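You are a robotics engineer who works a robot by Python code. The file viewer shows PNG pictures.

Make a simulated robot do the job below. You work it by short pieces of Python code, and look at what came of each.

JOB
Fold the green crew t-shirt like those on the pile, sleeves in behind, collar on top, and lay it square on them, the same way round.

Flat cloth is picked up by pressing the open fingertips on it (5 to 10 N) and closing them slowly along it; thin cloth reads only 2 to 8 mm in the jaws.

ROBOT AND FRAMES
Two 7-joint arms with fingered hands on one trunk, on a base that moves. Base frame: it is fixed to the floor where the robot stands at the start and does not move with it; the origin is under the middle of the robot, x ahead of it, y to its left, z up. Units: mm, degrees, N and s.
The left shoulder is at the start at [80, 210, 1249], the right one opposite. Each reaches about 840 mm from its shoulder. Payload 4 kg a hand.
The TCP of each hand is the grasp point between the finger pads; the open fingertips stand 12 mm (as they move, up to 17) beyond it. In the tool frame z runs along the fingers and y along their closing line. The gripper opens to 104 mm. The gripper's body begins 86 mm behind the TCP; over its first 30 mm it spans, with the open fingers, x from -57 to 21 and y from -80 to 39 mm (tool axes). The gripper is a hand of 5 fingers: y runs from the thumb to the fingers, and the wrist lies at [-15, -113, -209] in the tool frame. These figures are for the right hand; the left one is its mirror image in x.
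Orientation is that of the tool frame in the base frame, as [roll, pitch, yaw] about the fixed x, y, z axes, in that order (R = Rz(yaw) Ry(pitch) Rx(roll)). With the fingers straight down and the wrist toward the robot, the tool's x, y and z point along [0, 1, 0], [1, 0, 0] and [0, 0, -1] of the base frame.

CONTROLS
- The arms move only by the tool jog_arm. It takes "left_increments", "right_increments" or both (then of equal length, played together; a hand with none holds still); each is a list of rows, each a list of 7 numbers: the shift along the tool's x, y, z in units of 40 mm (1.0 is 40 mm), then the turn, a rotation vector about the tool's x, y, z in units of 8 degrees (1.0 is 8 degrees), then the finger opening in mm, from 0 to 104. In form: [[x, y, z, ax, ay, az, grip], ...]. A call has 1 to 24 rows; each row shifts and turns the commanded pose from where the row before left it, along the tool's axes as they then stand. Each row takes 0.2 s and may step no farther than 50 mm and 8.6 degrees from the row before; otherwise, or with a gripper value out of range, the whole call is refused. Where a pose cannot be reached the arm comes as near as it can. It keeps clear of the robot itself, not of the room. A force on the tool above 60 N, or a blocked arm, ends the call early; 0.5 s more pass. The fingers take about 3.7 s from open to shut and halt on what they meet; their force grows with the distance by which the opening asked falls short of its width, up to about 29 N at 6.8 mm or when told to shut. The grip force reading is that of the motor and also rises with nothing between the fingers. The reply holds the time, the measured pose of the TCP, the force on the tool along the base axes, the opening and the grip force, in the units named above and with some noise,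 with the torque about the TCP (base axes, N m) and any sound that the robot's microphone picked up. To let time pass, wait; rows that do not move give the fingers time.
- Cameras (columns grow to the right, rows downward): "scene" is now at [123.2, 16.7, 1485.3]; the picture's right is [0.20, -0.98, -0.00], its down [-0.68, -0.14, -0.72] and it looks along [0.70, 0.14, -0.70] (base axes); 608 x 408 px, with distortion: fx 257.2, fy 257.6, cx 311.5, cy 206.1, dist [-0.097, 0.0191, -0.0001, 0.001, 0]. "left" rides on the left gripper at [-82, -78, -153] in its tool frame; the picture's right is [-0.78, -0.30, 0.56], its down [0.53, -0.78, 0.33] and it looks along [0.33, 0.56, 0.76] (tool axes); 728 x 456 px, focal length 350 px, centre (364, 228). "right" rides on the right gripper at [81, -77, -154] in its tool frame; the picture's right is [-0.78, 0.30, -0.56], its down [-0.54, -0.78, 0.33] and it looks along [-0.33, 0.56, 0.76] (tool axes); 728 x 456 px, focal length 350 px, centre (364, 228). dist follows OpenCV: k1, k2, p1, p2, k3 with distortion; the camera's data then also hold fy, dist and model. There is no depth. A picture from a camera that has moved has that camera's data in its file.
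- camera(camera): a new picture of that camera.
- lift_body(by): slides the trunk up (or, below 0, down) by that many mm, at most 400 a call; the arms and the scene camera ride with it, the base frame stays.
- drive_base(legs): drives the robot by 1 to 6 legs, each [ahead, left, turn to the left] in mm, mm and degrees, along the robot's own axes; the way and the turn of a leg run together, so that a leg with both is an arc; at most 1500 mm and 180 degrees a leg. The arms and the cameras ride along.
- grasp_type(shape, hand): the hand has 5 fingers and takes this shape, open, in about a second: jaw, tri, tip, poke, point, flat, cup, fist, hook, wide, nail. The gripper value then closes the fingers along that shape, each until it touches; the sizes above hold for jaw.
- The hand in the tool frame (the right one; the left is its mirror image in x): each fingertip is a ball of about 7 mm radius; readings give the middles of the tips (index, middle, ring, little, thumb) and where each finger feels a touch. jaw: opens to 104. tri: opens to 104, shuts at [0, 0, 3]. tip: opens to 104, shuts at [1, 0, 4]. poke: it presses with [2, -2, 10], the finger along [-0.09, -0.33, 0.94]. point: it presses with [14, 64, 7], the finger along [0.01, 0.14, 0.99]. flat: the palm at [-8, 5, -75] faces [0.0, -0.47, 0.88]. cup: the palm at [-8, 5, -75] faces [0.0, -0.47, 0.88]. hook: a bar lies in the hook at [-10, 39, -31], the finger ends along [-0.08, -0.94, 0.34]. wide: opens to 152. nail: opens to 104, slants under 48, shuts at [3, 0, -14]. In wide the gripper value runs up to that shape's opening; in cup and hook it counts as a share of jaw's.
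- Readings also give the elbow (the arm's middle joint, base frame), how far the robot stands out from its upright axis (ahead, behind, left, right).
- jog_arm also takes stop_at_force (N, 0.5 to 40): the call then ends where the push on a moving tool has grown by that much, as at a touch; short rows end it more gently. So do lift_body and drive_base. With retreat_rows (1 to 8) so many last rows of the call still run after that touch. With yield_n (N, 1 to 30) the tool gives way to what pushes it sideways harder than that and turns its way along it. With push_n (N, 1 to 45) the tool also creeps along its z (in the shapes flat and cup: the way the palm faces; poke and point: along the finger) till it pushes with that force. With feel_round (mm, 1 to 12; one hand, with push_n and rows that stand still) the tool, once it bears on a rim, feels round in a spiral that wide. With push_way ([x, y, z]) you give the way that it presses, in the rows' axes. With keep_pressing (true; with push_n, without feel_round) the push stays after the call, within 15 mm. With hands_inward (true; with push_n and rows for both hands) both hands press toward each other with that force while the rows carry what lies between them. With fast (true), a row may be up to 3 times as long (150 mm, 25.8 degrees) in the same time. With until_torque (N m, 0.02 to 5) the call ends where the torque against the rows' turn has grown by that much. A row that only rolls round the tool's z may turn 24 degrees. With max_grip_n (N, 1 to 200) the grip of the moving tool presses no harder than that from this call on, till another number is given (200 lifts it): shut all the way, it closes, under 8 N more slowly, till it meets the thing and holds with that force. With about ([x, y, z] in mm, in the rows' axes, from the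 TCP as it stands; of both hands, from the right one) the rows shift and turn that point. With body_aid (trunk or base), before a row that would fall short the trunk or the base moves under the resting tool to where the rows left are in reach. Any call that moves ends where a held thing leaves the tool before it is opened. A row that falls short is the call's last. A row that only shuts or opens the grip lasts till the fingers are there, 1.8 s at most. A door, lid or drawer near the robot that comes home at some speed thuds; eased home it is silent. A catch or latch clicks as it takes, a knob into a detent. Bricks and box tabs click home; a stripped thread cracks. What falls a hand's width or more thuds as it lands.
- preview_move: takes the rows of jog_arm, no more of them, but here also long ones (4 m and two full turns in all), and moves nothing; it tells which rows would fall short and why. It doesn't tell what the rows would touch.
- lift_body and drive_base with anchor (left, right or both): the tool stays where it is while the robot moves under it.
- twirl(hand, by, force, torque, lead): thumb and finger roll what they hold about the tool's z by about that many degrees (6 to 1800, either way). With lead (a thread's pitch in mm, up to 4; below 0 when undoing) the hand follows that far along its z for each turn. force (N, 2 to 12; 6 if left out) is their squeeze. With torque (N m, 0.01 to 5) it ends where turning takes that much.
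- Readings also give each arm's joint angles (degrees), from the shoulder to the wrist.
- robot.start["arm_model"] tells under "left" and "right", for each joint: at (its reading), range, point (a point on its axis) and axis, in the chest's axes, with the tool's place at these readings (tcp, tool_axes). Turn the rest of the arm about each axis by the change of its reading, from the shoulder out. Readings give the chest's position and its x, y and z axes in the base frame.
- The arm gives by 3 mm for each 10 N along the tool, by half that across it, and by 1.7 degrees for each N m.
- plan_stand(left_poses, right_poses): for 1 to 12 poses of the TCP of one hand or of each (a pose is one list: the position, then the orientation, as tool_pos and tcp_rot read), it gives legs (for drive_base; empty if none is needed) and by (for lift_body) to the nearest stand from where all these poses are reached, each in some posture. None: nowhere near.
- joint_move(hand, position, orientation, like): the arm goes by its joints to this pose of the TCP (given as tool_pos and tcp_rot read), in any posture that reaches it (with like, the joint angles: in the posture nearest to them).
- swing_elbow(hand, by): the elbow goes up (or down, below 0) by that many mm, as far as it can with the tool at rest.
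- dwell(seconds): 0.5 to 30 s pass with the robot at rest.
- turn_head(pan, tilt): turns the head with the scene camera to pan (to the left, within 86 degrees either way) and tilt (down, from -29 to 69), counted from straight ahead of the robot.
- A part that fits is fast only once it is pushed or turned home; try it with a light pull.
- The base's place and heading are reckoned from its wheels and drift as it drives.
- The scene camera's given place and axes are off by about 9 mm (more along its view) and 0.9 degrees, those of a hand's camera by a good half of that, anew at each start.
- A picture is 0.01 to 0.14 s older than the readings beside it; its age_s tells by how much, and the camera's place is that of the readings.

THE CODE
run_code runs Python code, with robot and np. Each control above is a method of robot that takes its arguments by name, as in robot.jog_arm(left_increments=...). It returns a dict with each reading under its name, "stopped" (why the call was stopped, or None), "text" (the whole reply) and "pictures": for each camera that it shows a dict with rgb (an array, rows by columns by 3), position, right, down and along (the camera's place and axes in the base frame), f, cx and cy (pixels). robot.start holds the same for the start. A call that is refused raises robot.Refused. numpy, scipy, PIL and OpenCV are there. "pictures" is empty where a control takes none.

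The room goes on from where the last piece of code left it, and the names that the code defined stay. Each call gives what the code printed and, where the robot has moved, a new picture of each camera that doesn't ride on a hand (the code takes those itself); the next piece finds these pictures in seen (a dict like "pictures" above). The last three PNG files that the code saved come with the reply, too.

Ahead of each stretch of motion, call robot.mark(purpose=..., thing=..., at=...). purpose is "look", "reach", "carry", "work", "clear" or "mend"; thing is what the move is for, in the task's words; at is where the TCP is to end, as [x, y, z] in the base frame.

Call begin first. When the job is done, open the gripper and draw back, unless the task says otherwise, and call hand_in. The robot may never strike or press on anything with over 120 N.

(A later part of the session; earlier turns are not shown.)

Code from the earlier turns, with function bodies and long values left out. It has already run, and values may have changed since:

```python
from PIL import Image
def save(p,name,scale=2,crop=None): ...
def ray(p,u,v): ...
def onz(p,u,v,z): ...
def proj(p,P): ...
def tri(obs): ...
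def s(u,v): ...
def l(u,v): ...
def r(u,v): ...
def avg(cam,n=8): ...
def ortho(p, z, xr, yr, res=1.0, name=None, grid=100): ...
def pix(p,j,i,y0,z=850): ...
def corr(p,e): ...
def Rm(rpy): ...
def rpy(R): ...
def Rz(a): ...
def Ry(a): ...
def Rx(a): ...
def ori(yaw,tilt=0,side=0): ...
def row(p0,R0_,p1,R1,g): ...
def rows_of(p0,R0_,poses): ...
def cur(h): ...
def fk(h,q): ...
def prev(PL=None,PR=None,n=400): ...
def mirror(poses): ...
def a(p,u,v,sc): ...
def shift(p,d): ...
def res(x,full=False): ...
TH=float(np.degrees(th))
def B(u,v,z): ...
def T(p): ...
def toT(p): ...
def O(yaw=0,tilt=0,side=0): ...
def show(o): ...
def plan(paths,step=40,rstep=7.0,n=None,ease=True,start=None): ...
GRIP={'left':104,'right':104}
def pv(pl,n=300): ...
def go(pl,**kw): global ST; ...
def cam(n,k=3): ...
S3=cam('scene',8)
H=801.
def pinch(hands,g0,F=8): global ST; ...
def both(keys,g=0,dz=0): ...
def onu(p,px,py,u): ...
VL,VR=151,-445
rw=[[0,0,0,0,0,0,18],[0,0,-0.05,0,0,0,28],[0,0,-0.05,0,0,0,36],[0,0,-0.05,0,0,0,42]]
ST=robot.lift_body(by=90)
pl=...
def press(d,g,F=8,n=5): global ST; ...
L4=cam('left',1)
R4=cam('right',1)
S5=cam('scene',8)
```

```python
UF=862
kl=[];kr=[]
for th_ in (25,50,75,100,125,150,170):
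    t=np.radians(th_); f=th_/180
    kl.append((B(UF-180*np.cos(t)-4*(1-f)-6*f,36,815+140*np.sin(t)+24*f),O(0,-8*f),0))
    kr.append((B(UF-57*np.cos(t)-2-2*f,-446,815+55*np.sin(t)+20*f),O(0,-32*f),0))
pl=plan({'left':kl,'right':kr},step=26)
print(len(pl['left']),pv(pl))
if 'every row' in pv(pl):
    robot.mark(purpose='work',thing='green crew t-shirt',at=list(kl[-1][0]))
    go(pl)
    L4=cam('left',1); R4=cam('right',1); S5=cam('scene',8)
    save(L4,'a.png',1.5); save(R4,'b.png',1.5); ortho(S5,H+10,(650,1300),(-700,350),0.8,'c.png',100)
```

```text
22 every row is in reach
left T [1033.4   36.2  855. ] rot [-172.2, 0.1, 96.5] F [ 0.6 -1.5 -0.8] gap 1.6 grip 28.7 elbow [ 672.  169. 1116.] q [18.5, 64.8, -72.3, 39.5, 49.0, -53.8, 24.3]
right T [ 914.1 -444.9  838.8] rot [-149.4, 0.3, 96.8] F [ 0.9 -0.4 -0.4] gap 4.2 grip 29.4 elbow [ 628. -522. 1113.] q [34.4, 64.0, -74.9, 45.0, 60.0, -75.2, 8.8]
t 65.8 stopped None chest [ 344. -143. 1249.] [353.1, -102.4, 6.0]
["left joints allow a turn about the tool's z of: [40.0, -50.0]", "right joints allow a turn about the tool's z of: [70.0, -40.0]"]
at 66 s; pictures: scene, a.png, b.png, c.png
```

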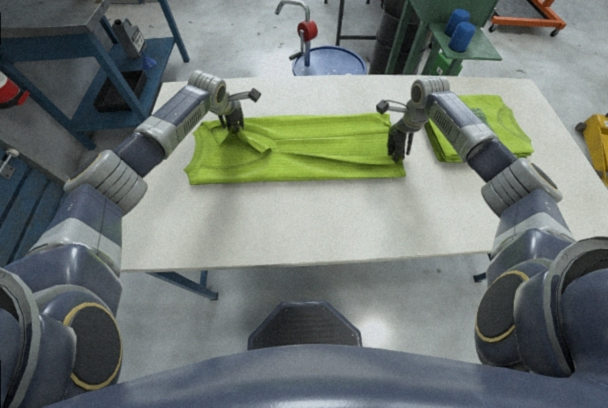

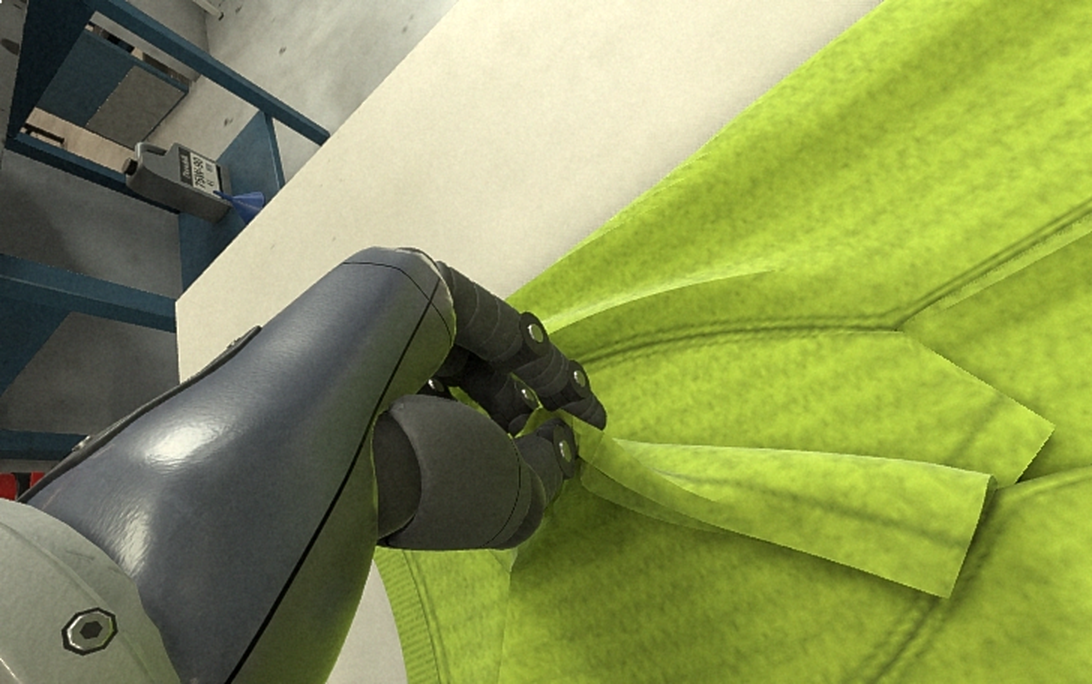

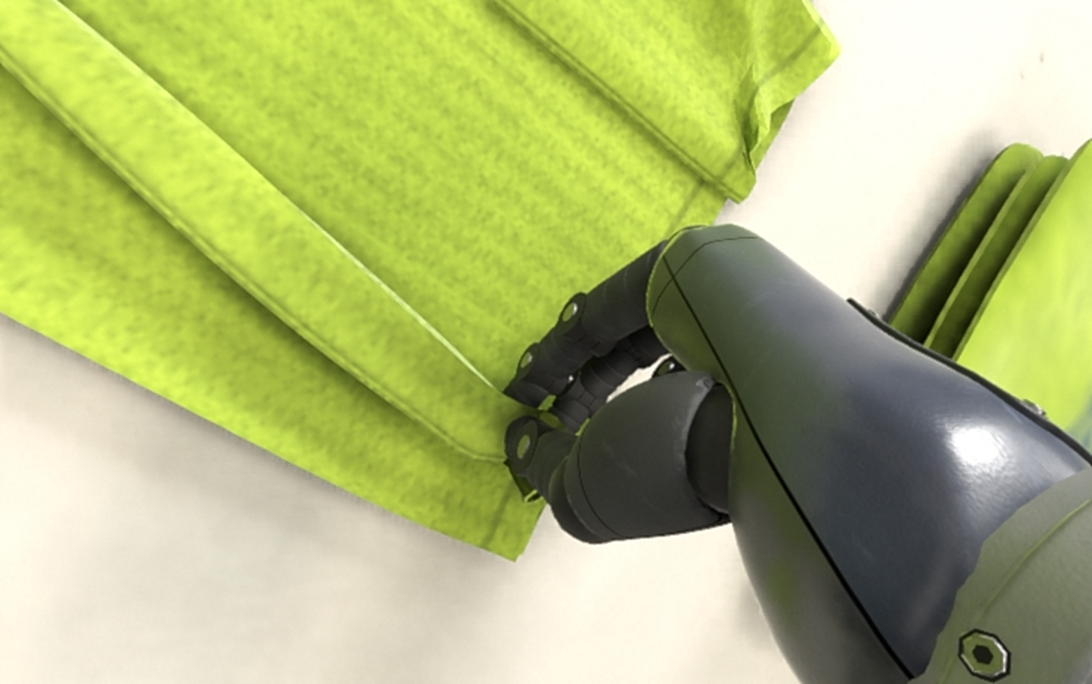

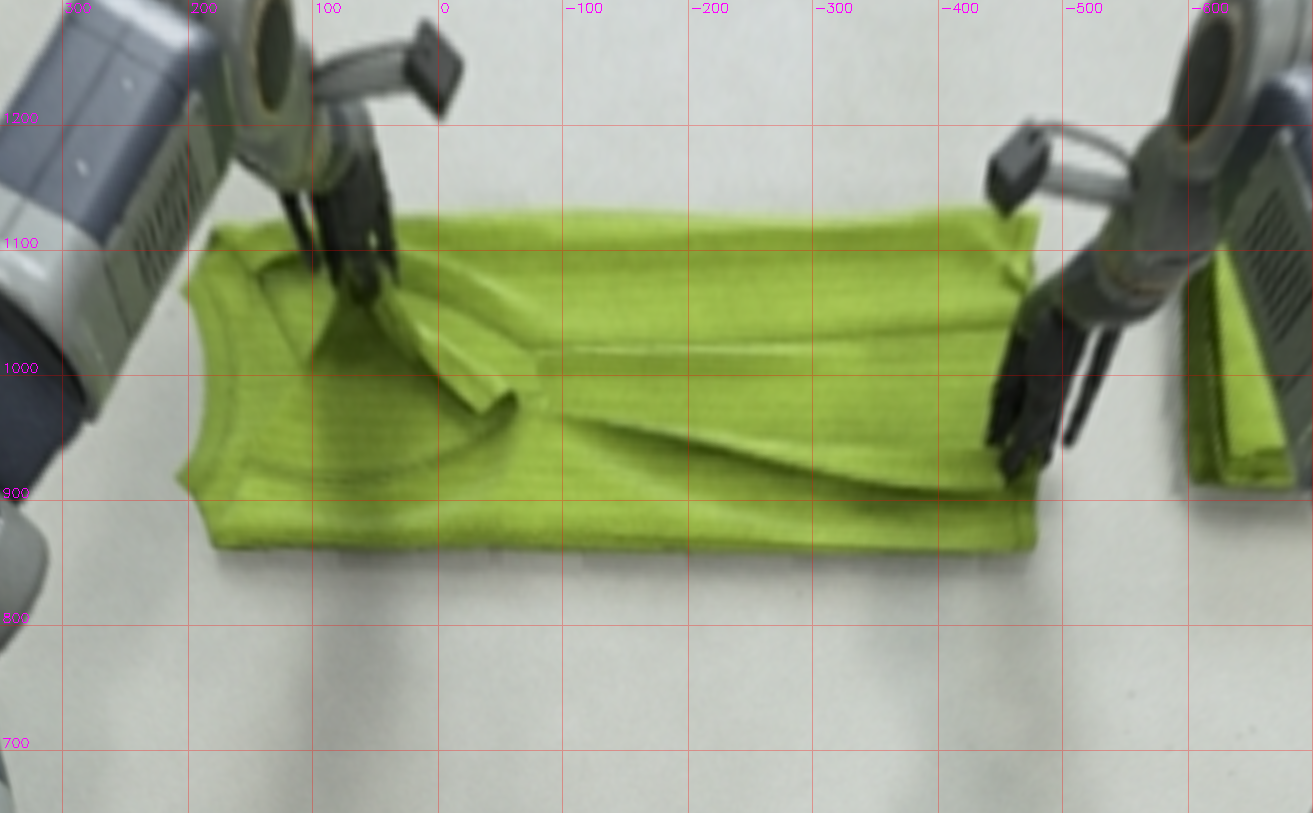

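```python
pl=plan({'left':[(B(1042,36,834),O(0,-8),0),(B(1046,36,833),O(0,-7),16),(B(1052,36,833),O(0,-5),32)],
         'right':[(B(917,-446,832),O(0,-30),0),(B(921,-446,832),O(0,-28),16),(B(927,-446,832),O(0,-25),32)]},n=8,ease=False,step=10,rstep=2.5)
for h in pl:
    gs=[0,0,0,6,14,20,26,32]; pl[h]=[(p,R,g) for (p,R,_),g in zip(pl[h],gs)]
print(pv(pl))
robot.mark(purpose='clear',thing='green crew t-shirt',at=list(B(1095,36,880)))
go(pl)
L4=cam('left',1); R4=cam('right',1); S5=cam('scene',8)
save(L4,'a.png',1.5); save(R4,'b.png',1.5); ortho(S5,H+10,(750,1250),(-700,350),0.8,'c.png',100)
```

```text
every row is in reach
left T [1050.9   35.5  833.4] rot [-174.6, 0.1, 96.5] F [ 2.6 -0.9 -0.1] gap 31.0 grip 0.0 elbow [ 675.  150. 1111.] q [14.5, 64.0, -70.8, 31.4, 49.2, -47.0, 21.6]
right T [ 927.  -446.2  832. ] rot [-154.7, -0.1, 96.5] F [ 1.3 -1.3 -0.7] gap 31.0 grip 0.1 elbow [ 619. -528. 1108.] q [36.5, 63.0, -76.4, 47.5, 59.2, -69.5, 10.1]
t 68.7 stopped None chest [ 345. -143. 1248.] [353.1, -102.4, 6.0]
["left joints allow a turn about the tool's z of: [30.0, -40.0]", "right joints allow a turn about the tool's z of: [70.0, -40.0]"]
at 69 s; pictures: scene, a.png, b.png, c.png
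```

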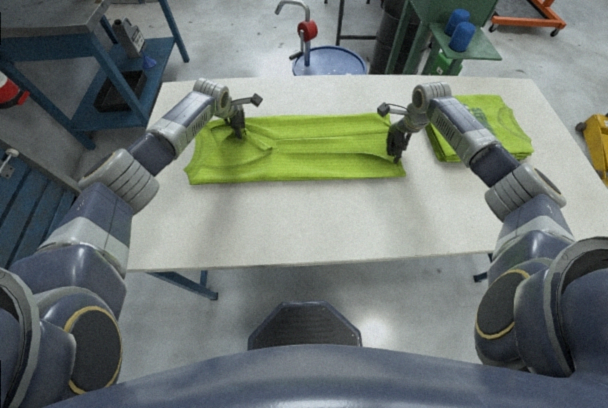

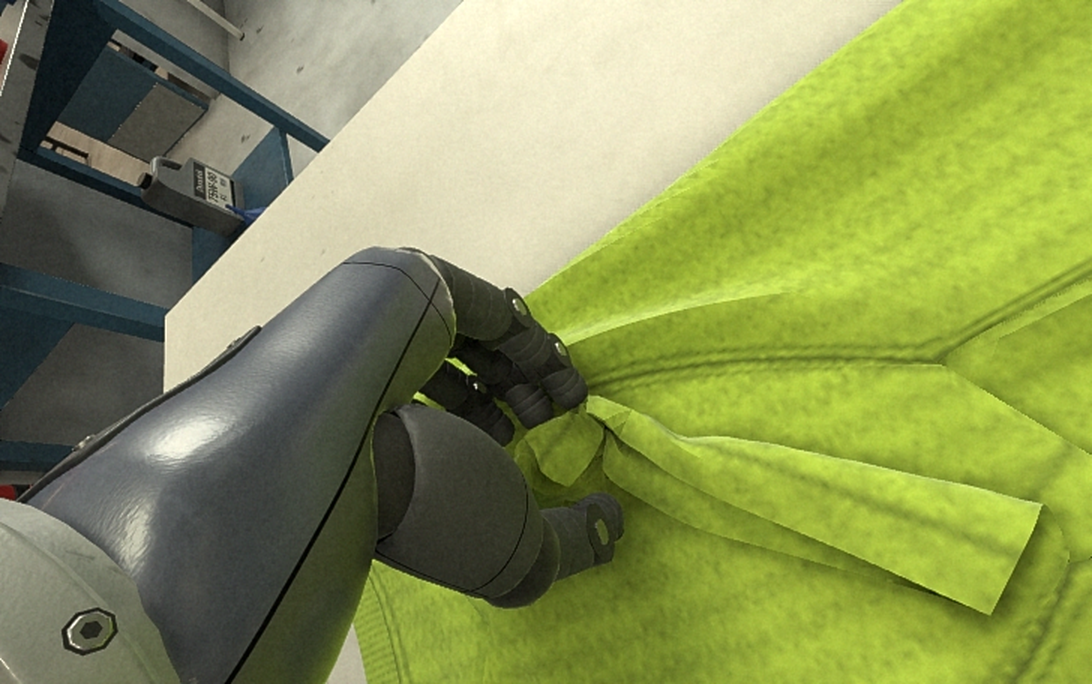

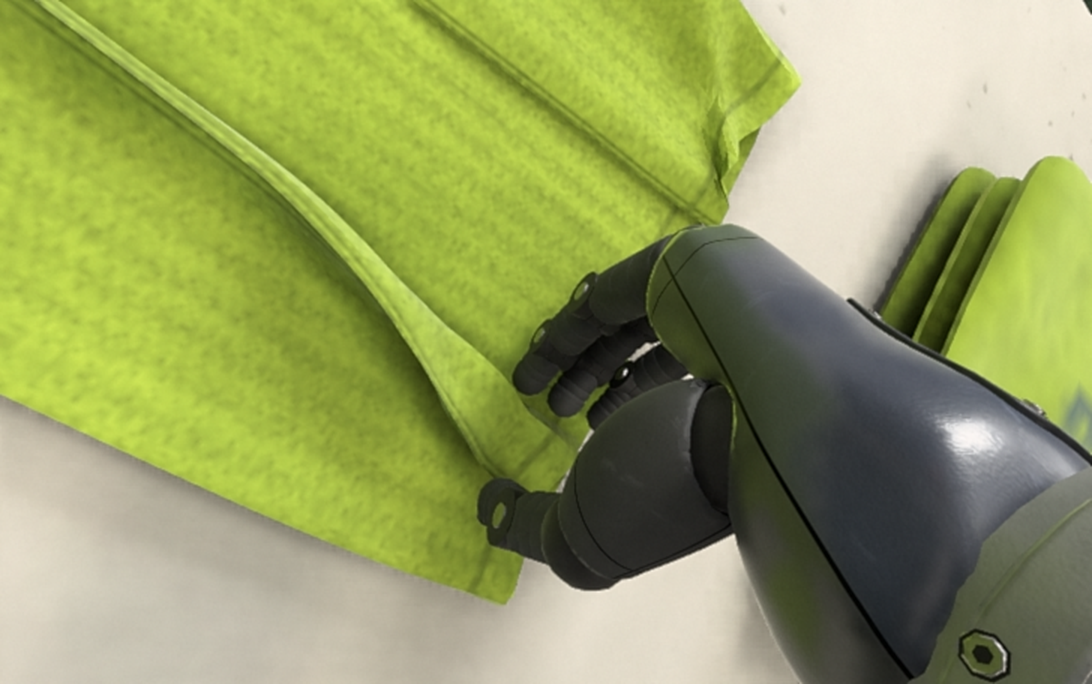

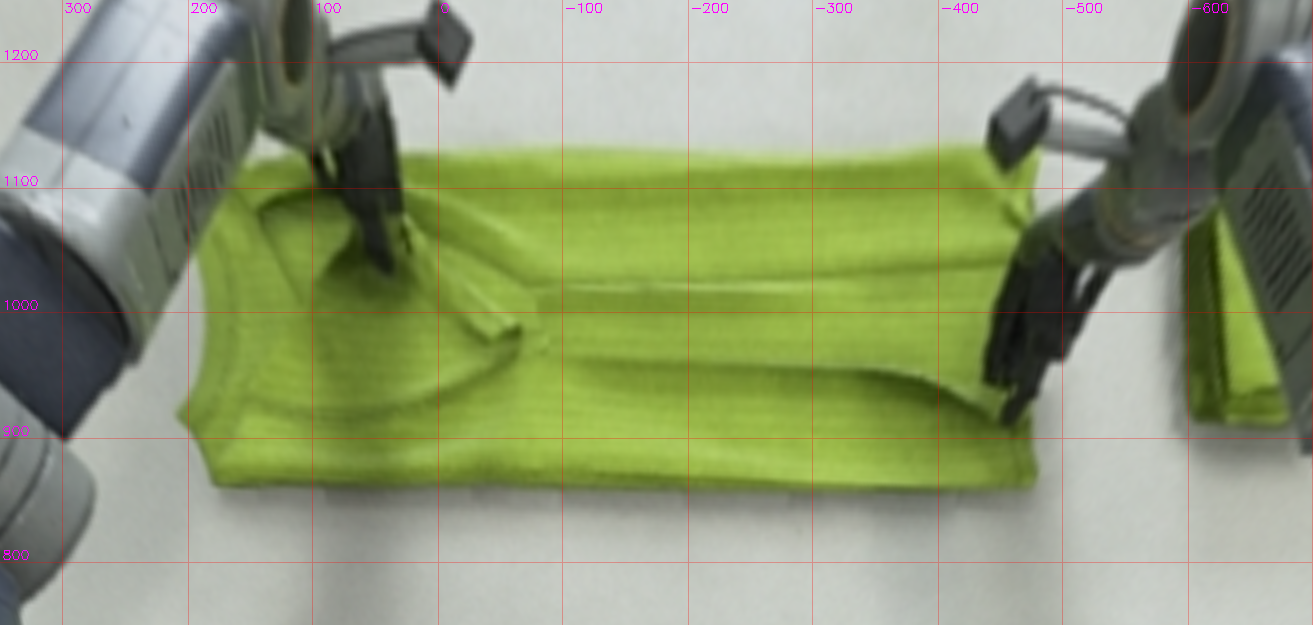

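```python
pl=plan({'left':[(B(1080,36,835),O(0,4),32),(B(1108,34,848),O(0,12),32),(B(1110,30,905),O(0,10),40)],
         'right':[(B(965,-447,830),O(0,-12),32),(B(1000,-447,836),O(0,-4),32),(B(1005,-447,905),O(0,0),40)]},step=16,rstep=5)
print(len(pl['left']),pv(pl))
if 'every row' in pv(pl):
    go(pl)
    L4=cam('left',1); R4=cam('right',1); S5=cam('scene',8)
    save(L4,'a.png',1.5); save(R4,'b.png',1.5); ortho(S5,H+10,(750,1250),(-700,350),0.8,'c.png',100)
```

```text
12 every row is in reach
left T [1109.9   30.1  904.4] rot [169.9, -0.2, 96.7] F [ 1.2 -1.5 -3.1] gap 38.7 grip 0.1 elbow [ 681.  159. 1131.] q [15.8, 67.7, -73.6, 35.6, 40.4, -37.8, 32.2]
right T [1004.3 -446.5  905.4] rot [-180.0, 0.2, 96.6] F [ 0.  -0.8 -0.3] gap 39.2 grip 0.1 elbow [ 599. -549. 1110.] q [42.7, 63.2, -74.1, 60.4, 48.7, -53.5, 17.2]
t 72.0 stopped None chest [ 345. -143. 1250.] [353.1, -102.4, 6.0]
["left joints allow a turn about the tool's z of: [10.0, -50.0]", "right joints allow a turn about the tool's z of: [90.0, -60.0]"]
at 72 s; pictures: scene, a.png, b.png, c.png
```

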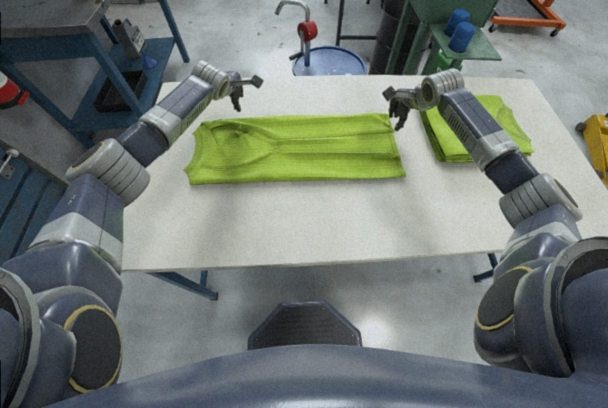

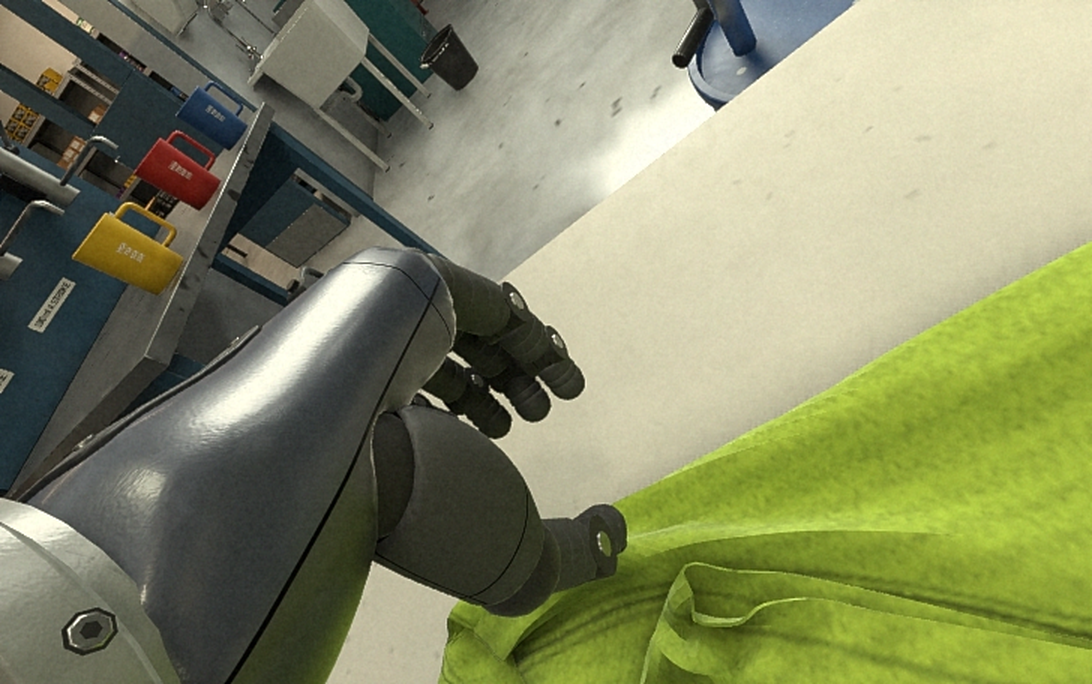

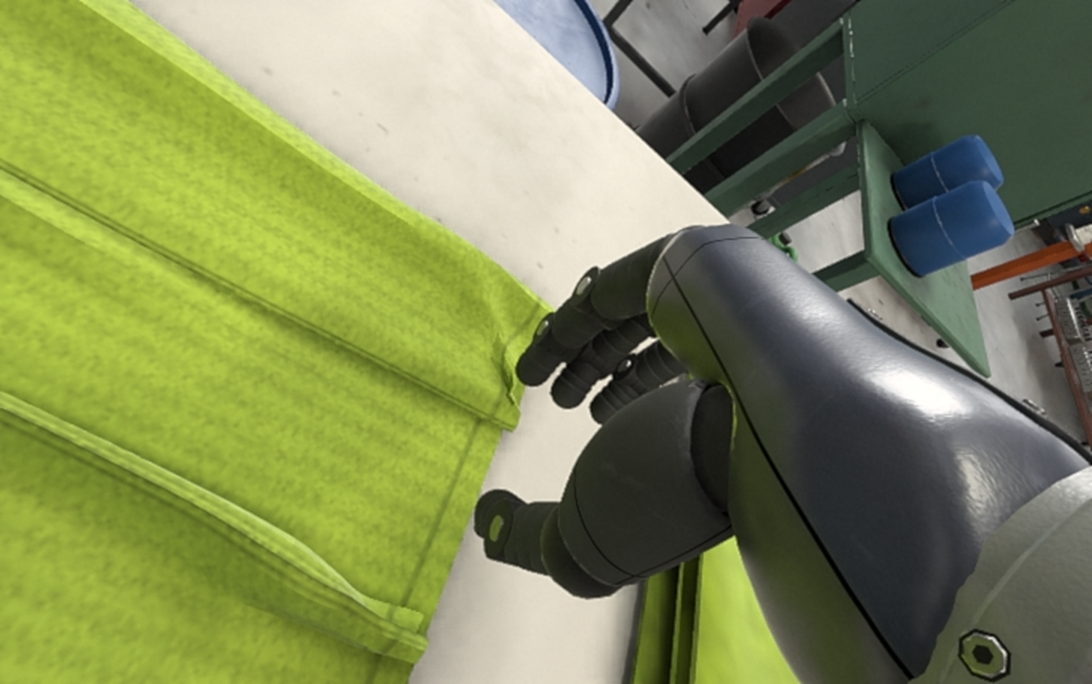

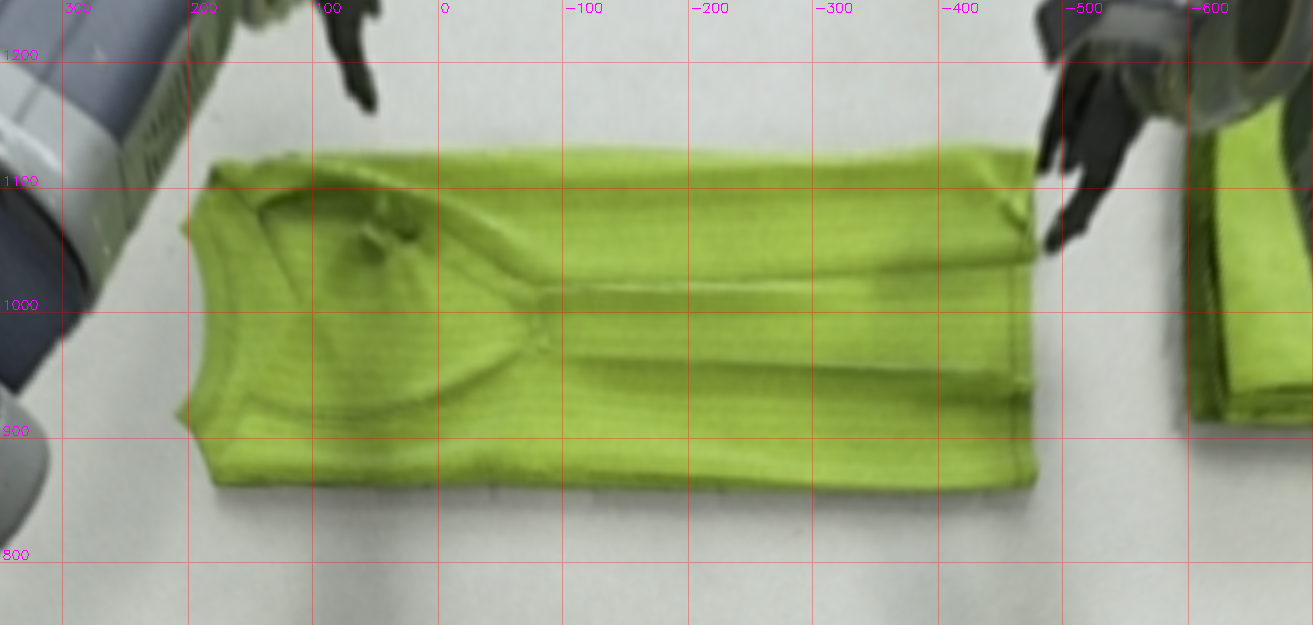

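```python
def O2(yaw,tilt=0,lean=0): return Rz(TH)@Ry(-lean)@ori(yaw,tilt)
def stand():
    x,y,hd=ST['robot x, y, heading']; p=T([x,y,0]); return np.array([p[0],p[1],hd-TH])
def virt(poses,st,dz=0):
    s0=stand(); out=[]
    Rr=Rz(TH)@Rz(s0[2]-st[2])@Rz(-TH)
    for p,R,g in poses:
        out.append((B(s0[0],s0[1],0)+Rr@(np.array(p)-B(st[0],st[1],0))+[0,0,dz],Rr@R,g))
    return out
print(stand())
def hemkeys(ths,yl,yr,v0=-445,v1=120,UL=1090,UR=893):
    kl=[];kr=[]; c=(v0+v1)/2; r=(v1-v0)/2
    for th_ in ths:
        t=np.radians(th_); f=th_/180; v=c-r*np.cos(t); z=815+225*np.sin(t)+30*f
        kl.append((B(UL,v,z),O2(yl,25*f,10*f),0)); kr.append((B(UR,v,z),O2(yr,-25*f,0),0))
    return kl,kr
for hd,vr,dv,yl,yr,dz in ((-15,-350,260,-75,75,60),(-15,-400,300,-75,75,60),(0,-400,300,-70,70,60),(-15,-350,300,-70,60,60),(-25,-330,300,-80,60,60),(-15,-350,300,-85,85,60)):
    A=(425,vr,hd); A2=(425,vr+dv,hd)
    kl,kr=hemkeys((0,30,60),yl,yr); kl2,kr2=hemkeys((120,150,180),yl,yr)
    up=lambda k:(k[0]+[0,0,90],k[1],k[2])
    PL=virt([up(kl[0])]+kl,A,dz)+virt(kl2,A2,dz); PR=virt([up(kr[0])]+kr,A,dz)+virt(kr2,A2,dz)
    pl=plan({'left':PL,'right':PR},step=90,rstep=25,ease=False)
    print(hd,vr,dv,yl,yr,dz,len(pl['left']),pv(pl,200))
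```

```text
[ 339.16294064 -141.89386772   -0.53041382]
-15 -350 260 -75 75 60 12 right hand would fall short: row 12 (row 12: joint 4 at its end (1 is at the shoulder); short by 55.0 mm and 3.0 degrees; no clear posture reaches the last pose from here; it does with the base 141.0 
-15 -400 300 -75 75 60 13 right hand would fall short: row 13 (row 13: joint 4 at its end (1 is at the shoulder); short by 74.0 mm and 2.0 degrees; no clear posture reaches the last pose from here; it does with the base 141.0 
0 -400 300 -70 70 60 12 every row is in reach
-15 -350 300 -70 60 60 12 every row is in reach
-25 -330 300 -80 60 60 13 right hand would fall short: row 13 (row 13: joint 4 at its end (1 is at the shoulder); short by 28.0 mm and 1.0 degrees; no clear posture reaches the last pose from here; it does with the base 0.0 mm
-15 -350 300 -85 85 60 12 every row is in reach
at 72 s; pictures: scene
```

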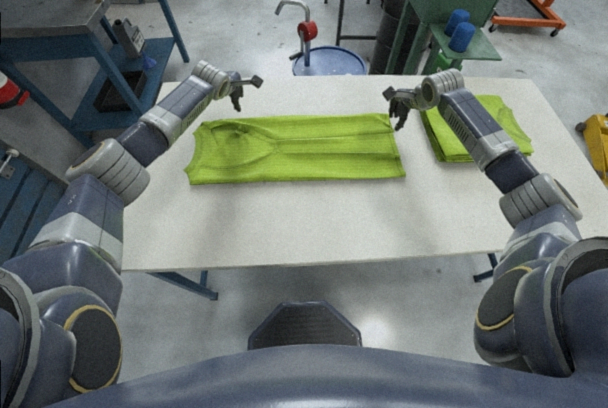

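```python
A=(425,-350,-12); YL,YR=-82,82
tl=virt([(B(1088,-440,910),O2(YL),42)],A)[0]
pl=plan({'left':[tl],'right':[(B(893,-443,910),O2(YR),42)]},step=35,rstep=7.5)
print(len(pl['left']),pv(pl),T(tl[0]))
def leg(to):
    s0=stand(); d=Rz(-(s0[2]+to[2])/2)@np.array([to[0]-s0[0],to[1]-s0[1],0]); dth=to[2]-s0[2]
    k=1 if abs(dth)<1e-3 else np.radians(dth/2)/np.sin(np.radians(dth/2))
    return [float(d[0]*k),float(d[1]*k),float(dth)]
if 'every row' in pv(pl):
    robot.mark(purpose='reach',thing='green crew t-shirt',at=list(B(893,-443,815)))
    go(pl)
    print(leg(A))
    ST=robot.drive_base(legs=[leg(A)],anchor='right'); show(ST); print(stand())
    L4=cam('left',2); R4=cam('right',2); S5=cam('scene',8)
    save(L4,'a.png',1.5); save(R4,'b.png',1.5); ortho(S5,H+10,(550,1400),(-1050,400),1,'c.png',100)
```

```text
14 every row is in reach [1006.81938946  -98.26055077  910.        ]
left T [1006.6  -98.4  910.8] rot [179.7, 0.1, 25.9] F [ 0.9  1.3 -0.8] gap 40.6 grip 0.0 elbow [ 697.  117. 1139.] q [7.1, 70.4, -61.1, 26.6, 88.9, -64.5, -63.3]
right T [ 893.4 -443.   909.7] rot [179.9, 0.3, 178.4] F [-0.5  0.5 -0.3] gap 41.0 grip 0.1 elbow [ 587. -563. 1115.] q [47.0, 64.9, -68.2, 50.1, 94.2, -85.2, -85.9]
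t 75.3 stopped None chest [ 344. -144. 1249.] [353.1, -102.4, 6.0]
["left joints allow a turn about the tool's z of: [10.0, -130.0]", "right joints allow a turn about the tool's z of: [250.0, -50.0]"]
[108.21575604272364, -197.82588556327147, -11.469586175696605]
left T [1085.3 -436.   910.8] rot [179.7, 0.2, 14.3] F [ 0.4 -1.2 -2.2] gap 40.6 grip 0.1 elbow [ 826. -163. 1139.] q [7.2, 70.4, -61.2, 27.0, 88.8, -64.5, -63.0]
right T [ 890.3 -438.9  910.7] rot [179.8, 0.3, 177.9] F [ 0.  -0.6 -0.2] gap 41.0 grip 0.1 elbow [ 648. -739. 1091.] q [25.5, 59.0, -77.5, 77.2, 84.7, -68.5, -51.1]
t 80.1 stopped None chest [ 428. -346. 1249.] [457.8, -295.5, -5.5]
[ 421.22222757 -345.64855706  -12.03041382]
at 80 s; pictures: scene, a.png, b.png, c.png
```

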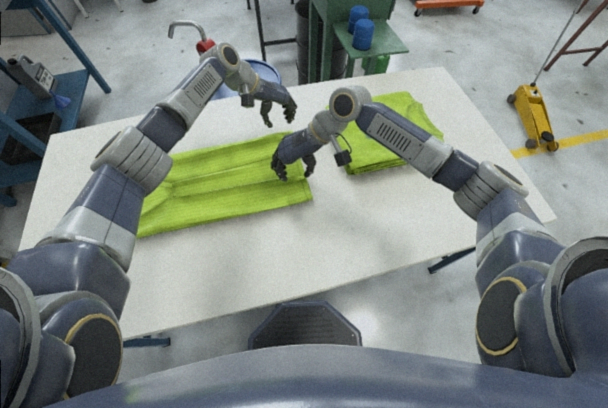

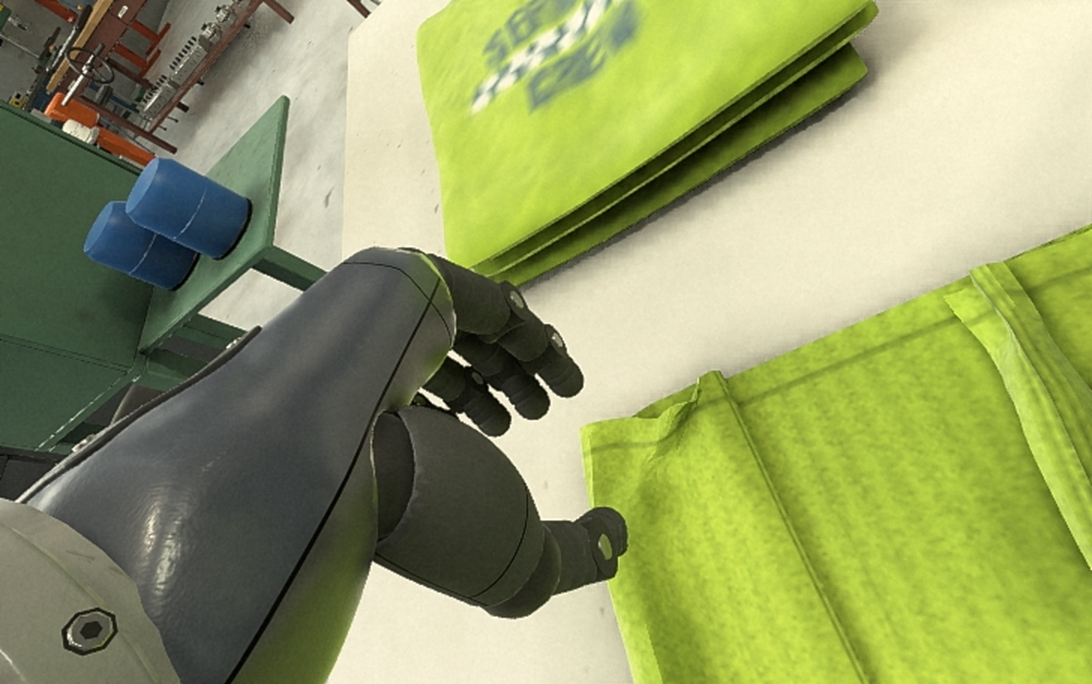

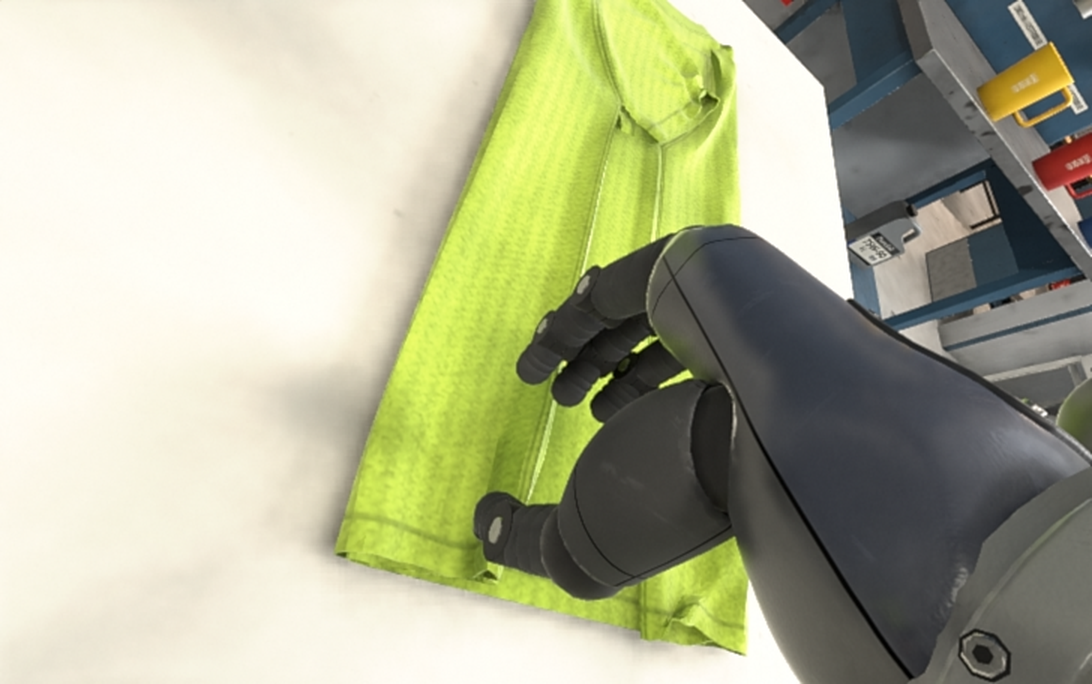

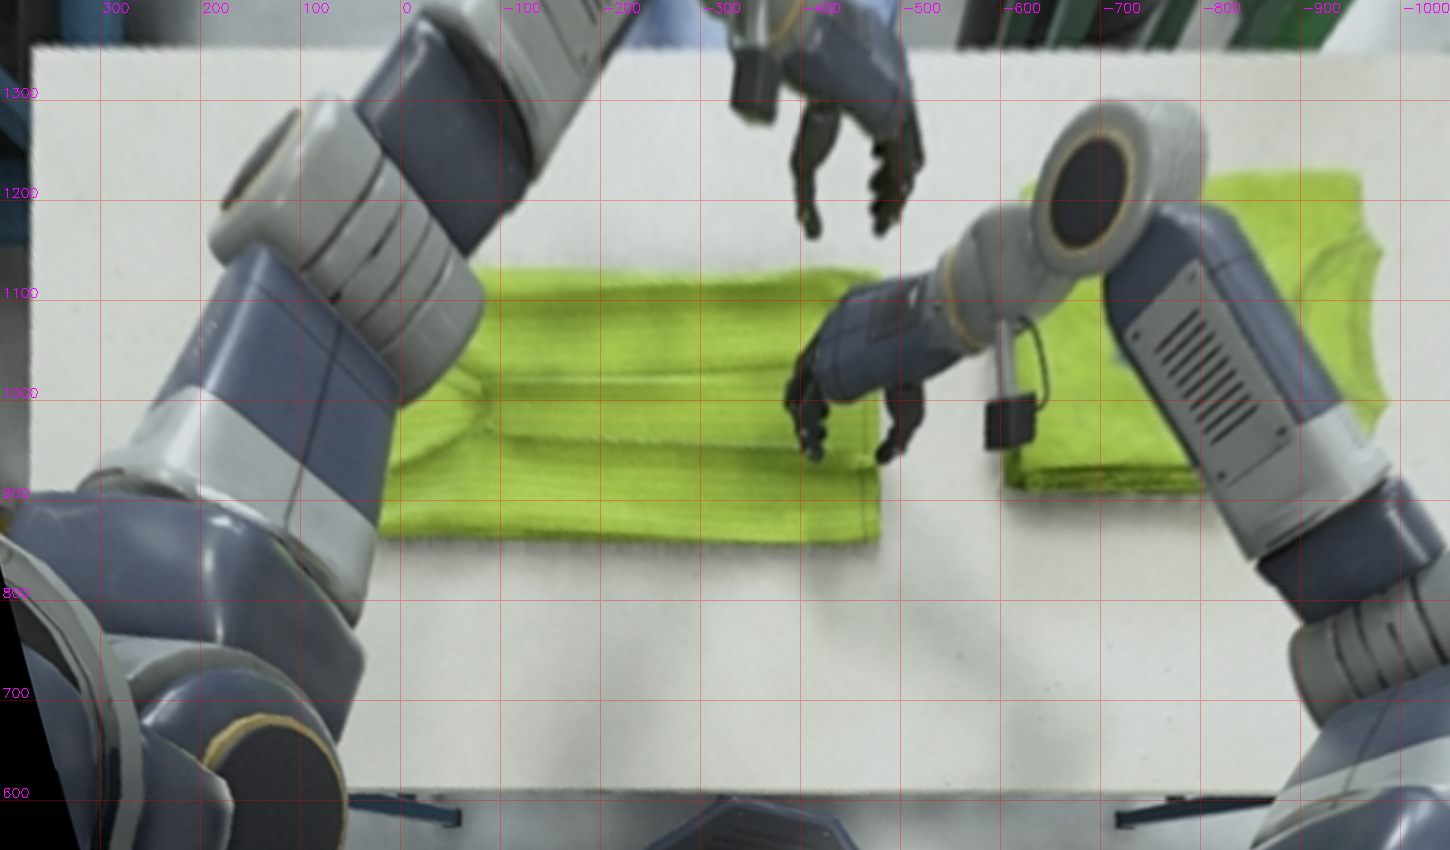

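```python
Lp,Sp=L4,S5
print('pile checker far end',tri([(Lp,*a(None,479,104,1.5)),(S3,*proj(S3,[1192,-791,807])[0])]))
print('pile near-left top corner',tri([(Lp,*a(None,874,2,1.5)),(Sp,*proj(Sp,[935,-617,811])[0])]))
ims=[ortho(Lp,z,(830,1230),(-950,-500),0.7,None,50) for z in (855,)]+[ortho(S3,855,(830,1230),(-950,-500),0.7,None,50)]
Image.fromarray(np.hstack(ims)).save('c.png')
ST=robot.lift_body(by=-62); show(ST)
L4=cam('left',2); R4=cam('right',2)
ortho(L4,H+8,(900,1200),(-560,-260),0.4,'a.png',50); ortho(R4,H+8,(780,1080),(-560,-260),0.4,'b.png',50)
```

```text
pile checker far end (array([1131.8, -739.6,  856.1]), [2.6, 2.6])
pile near-left top corner (array([ 910.6, -602.1,  848.4]), [0.8, 0.8])
left T [1085.  -435.3  850.1] rot [179.7, 0.1, 14.3] F [ 1.4 -0.9 -0.8] gap 40.6 grip 0.0 elbow [ 826. -162. 1077.] q [7.3, 70.4, -61.1, 27.1, 88.7, -64.5, -62.9]
right T [ 890.3 -438.8  850. ] rot [179.8, 0.3, 177.9] F [-0.3 -0.8 -0.6] gap 41.0 grip 0.0 elbow [ 648. -738. 1029.] q [25.4, 59.0, -77.2, 77.1, 84.7, -68.6, -51.1]
t 81.5 stopped None chest [ 427. -346. 1187.] [457.7, -295.4, -5.4]
at 81 s; pictures: scene, c.png, a.png, b.png
```

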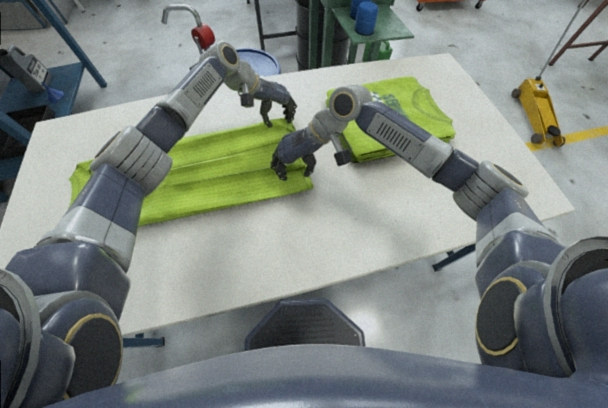

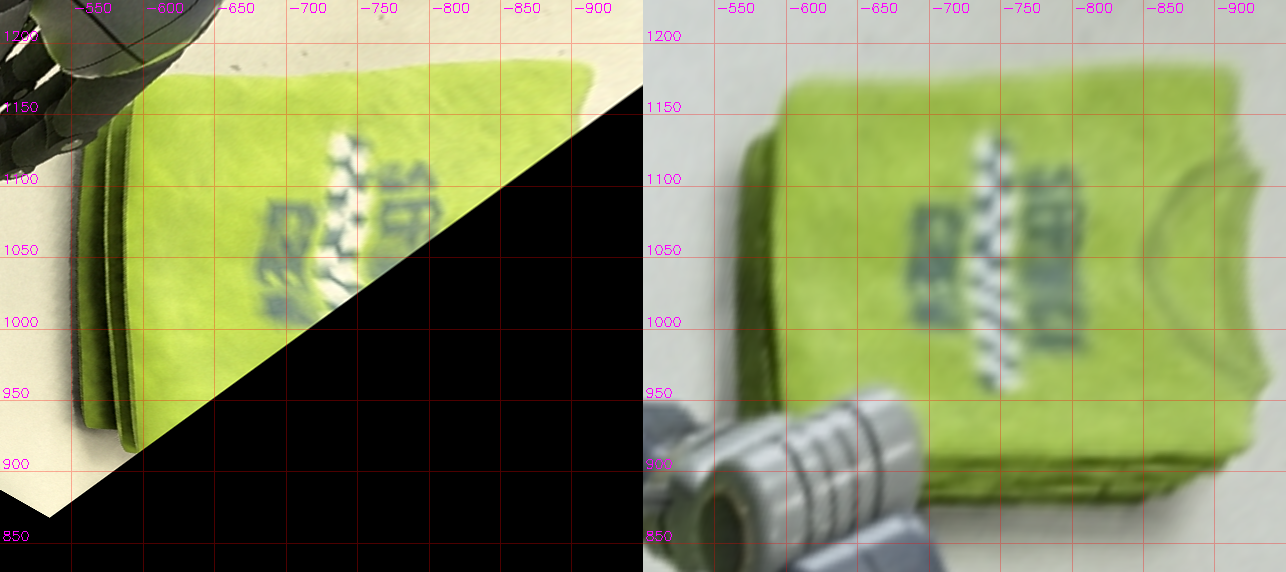

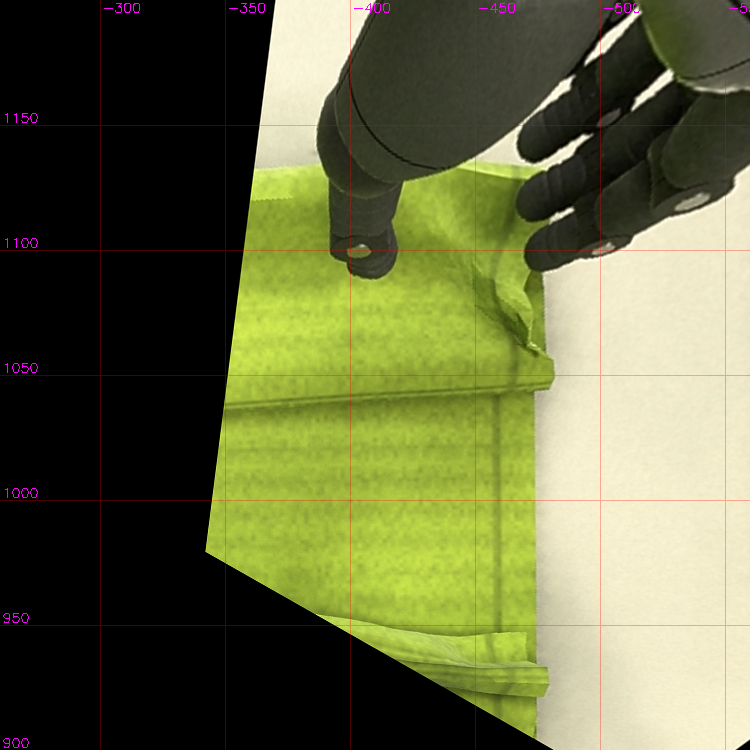

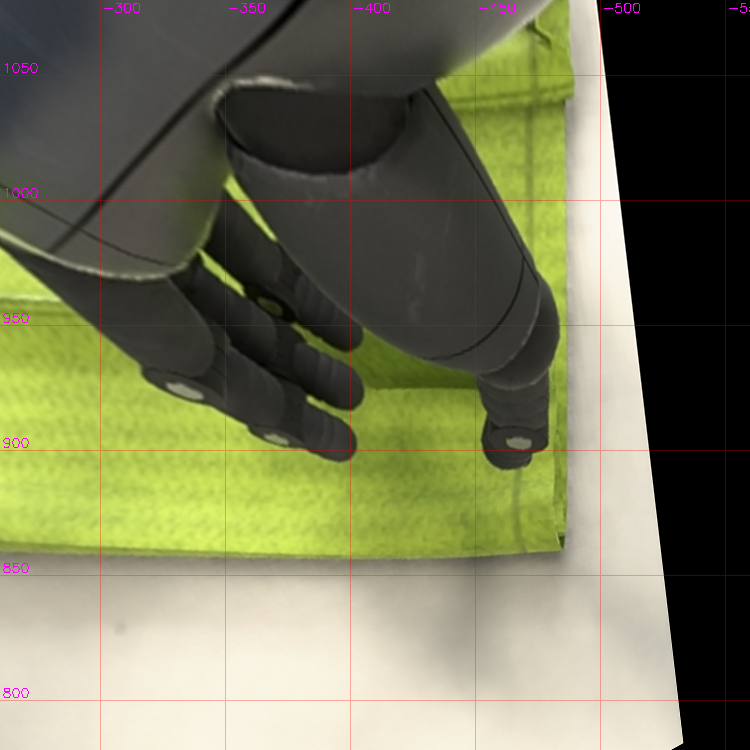

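```python
def dtool(h,p):
    p0,R=cur(h); return tuple(R.T@(np.array(p)-p0))
robot.mark(purpose='reach',thing='green crew t-shirt',at=list(B(1090,-444,815)))
press({'left':dtool('left',B(1090,-444,823)),'right':dtool('right',B(888,-445,823))},42,n=6)
if min(ST['left_force'][2],ST['right_force'][2])>4.5:
    robot.mark(purpose='work',thing='green crew t-shirt',at=list(B(1090,-444,815)))
    pinch(('left','right'),40)
L4=cam('left',1); R4=cam('right',1); S5=cam('scene',8)
save(L4,'a.png',1.5); save(R4,'b.png',1.5); ortho(S5,H+10,(750,1250),(-700,350),0.8,'c.png',100)
```

```text
left T [1090.9 -445.4  815.8] rot [179.4, 0.0, 14.3] F [1.2 2.  7.3] gap 40.3 grip 0.1 elbow [ 823. -199. 1078.] q [-0.2, 70.7, -57.3, 12.2, 91.1, -61.7, -72.8]
right T [ 887.8 -444.6  815.5] rot [179.9, 0.5, 177.9] F [ 0.9 -0.6  8. ] gap 41.8 grip 0.0 elbow [ 638. -733. 1012.] q [26.1, 55.2, -78.4, 74.3, 82.9, -66.5, -55.4]
t 83.6 stopped None chest [ 425. -345. 1187.] [457.7, -295.4, -5.4]
['left_mean force: [1.44, 1.69, 7.72]', 'right_mean force: [0.59, -0.55, 8.05]', "left joints allow a turn about the tool's z of: [0.0, -120.0]", "right joints allow a turn about the tool's z of: [150.0, -120.0]"]
left T [1089.5 -447.2  814.2] rot [179.2, 0.1, 14.2] F [ 0.6 -0.8  9.1] gap 7.2 grip 29.4 elbow [ 822. -200. 1077.] q [-0.4, 70.5, -57.0, 12.1, 91.1, -61.6, -73.0]
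right T [ 888.5 -444.3  813.7] rot [179.3, 0.6, 177.8] F [ 2.8 -0.2  8.9] gap 4.5 grip 29.3 elbow [ 636. -732. 1010.] q [26.1, 54.6, -78.1, 73.9, 83.0, -66.2, -56.1]
t 88.8 stopped None chest [ 425. -345. 1187.] [457.7, -295.4, -5.4]
['left_mean force: [1.32, -0.74, 8.08]', 'right_mean force: [0.02, -0.25, 7.98]', "left joints allow a turn about the tool's z of: [0.0, -120.0]", "right joints allow a turn about the tool's z of: [150.0, -120.0]"]
at 90 s; pictures: scene, a.png, b.png, c.png
```

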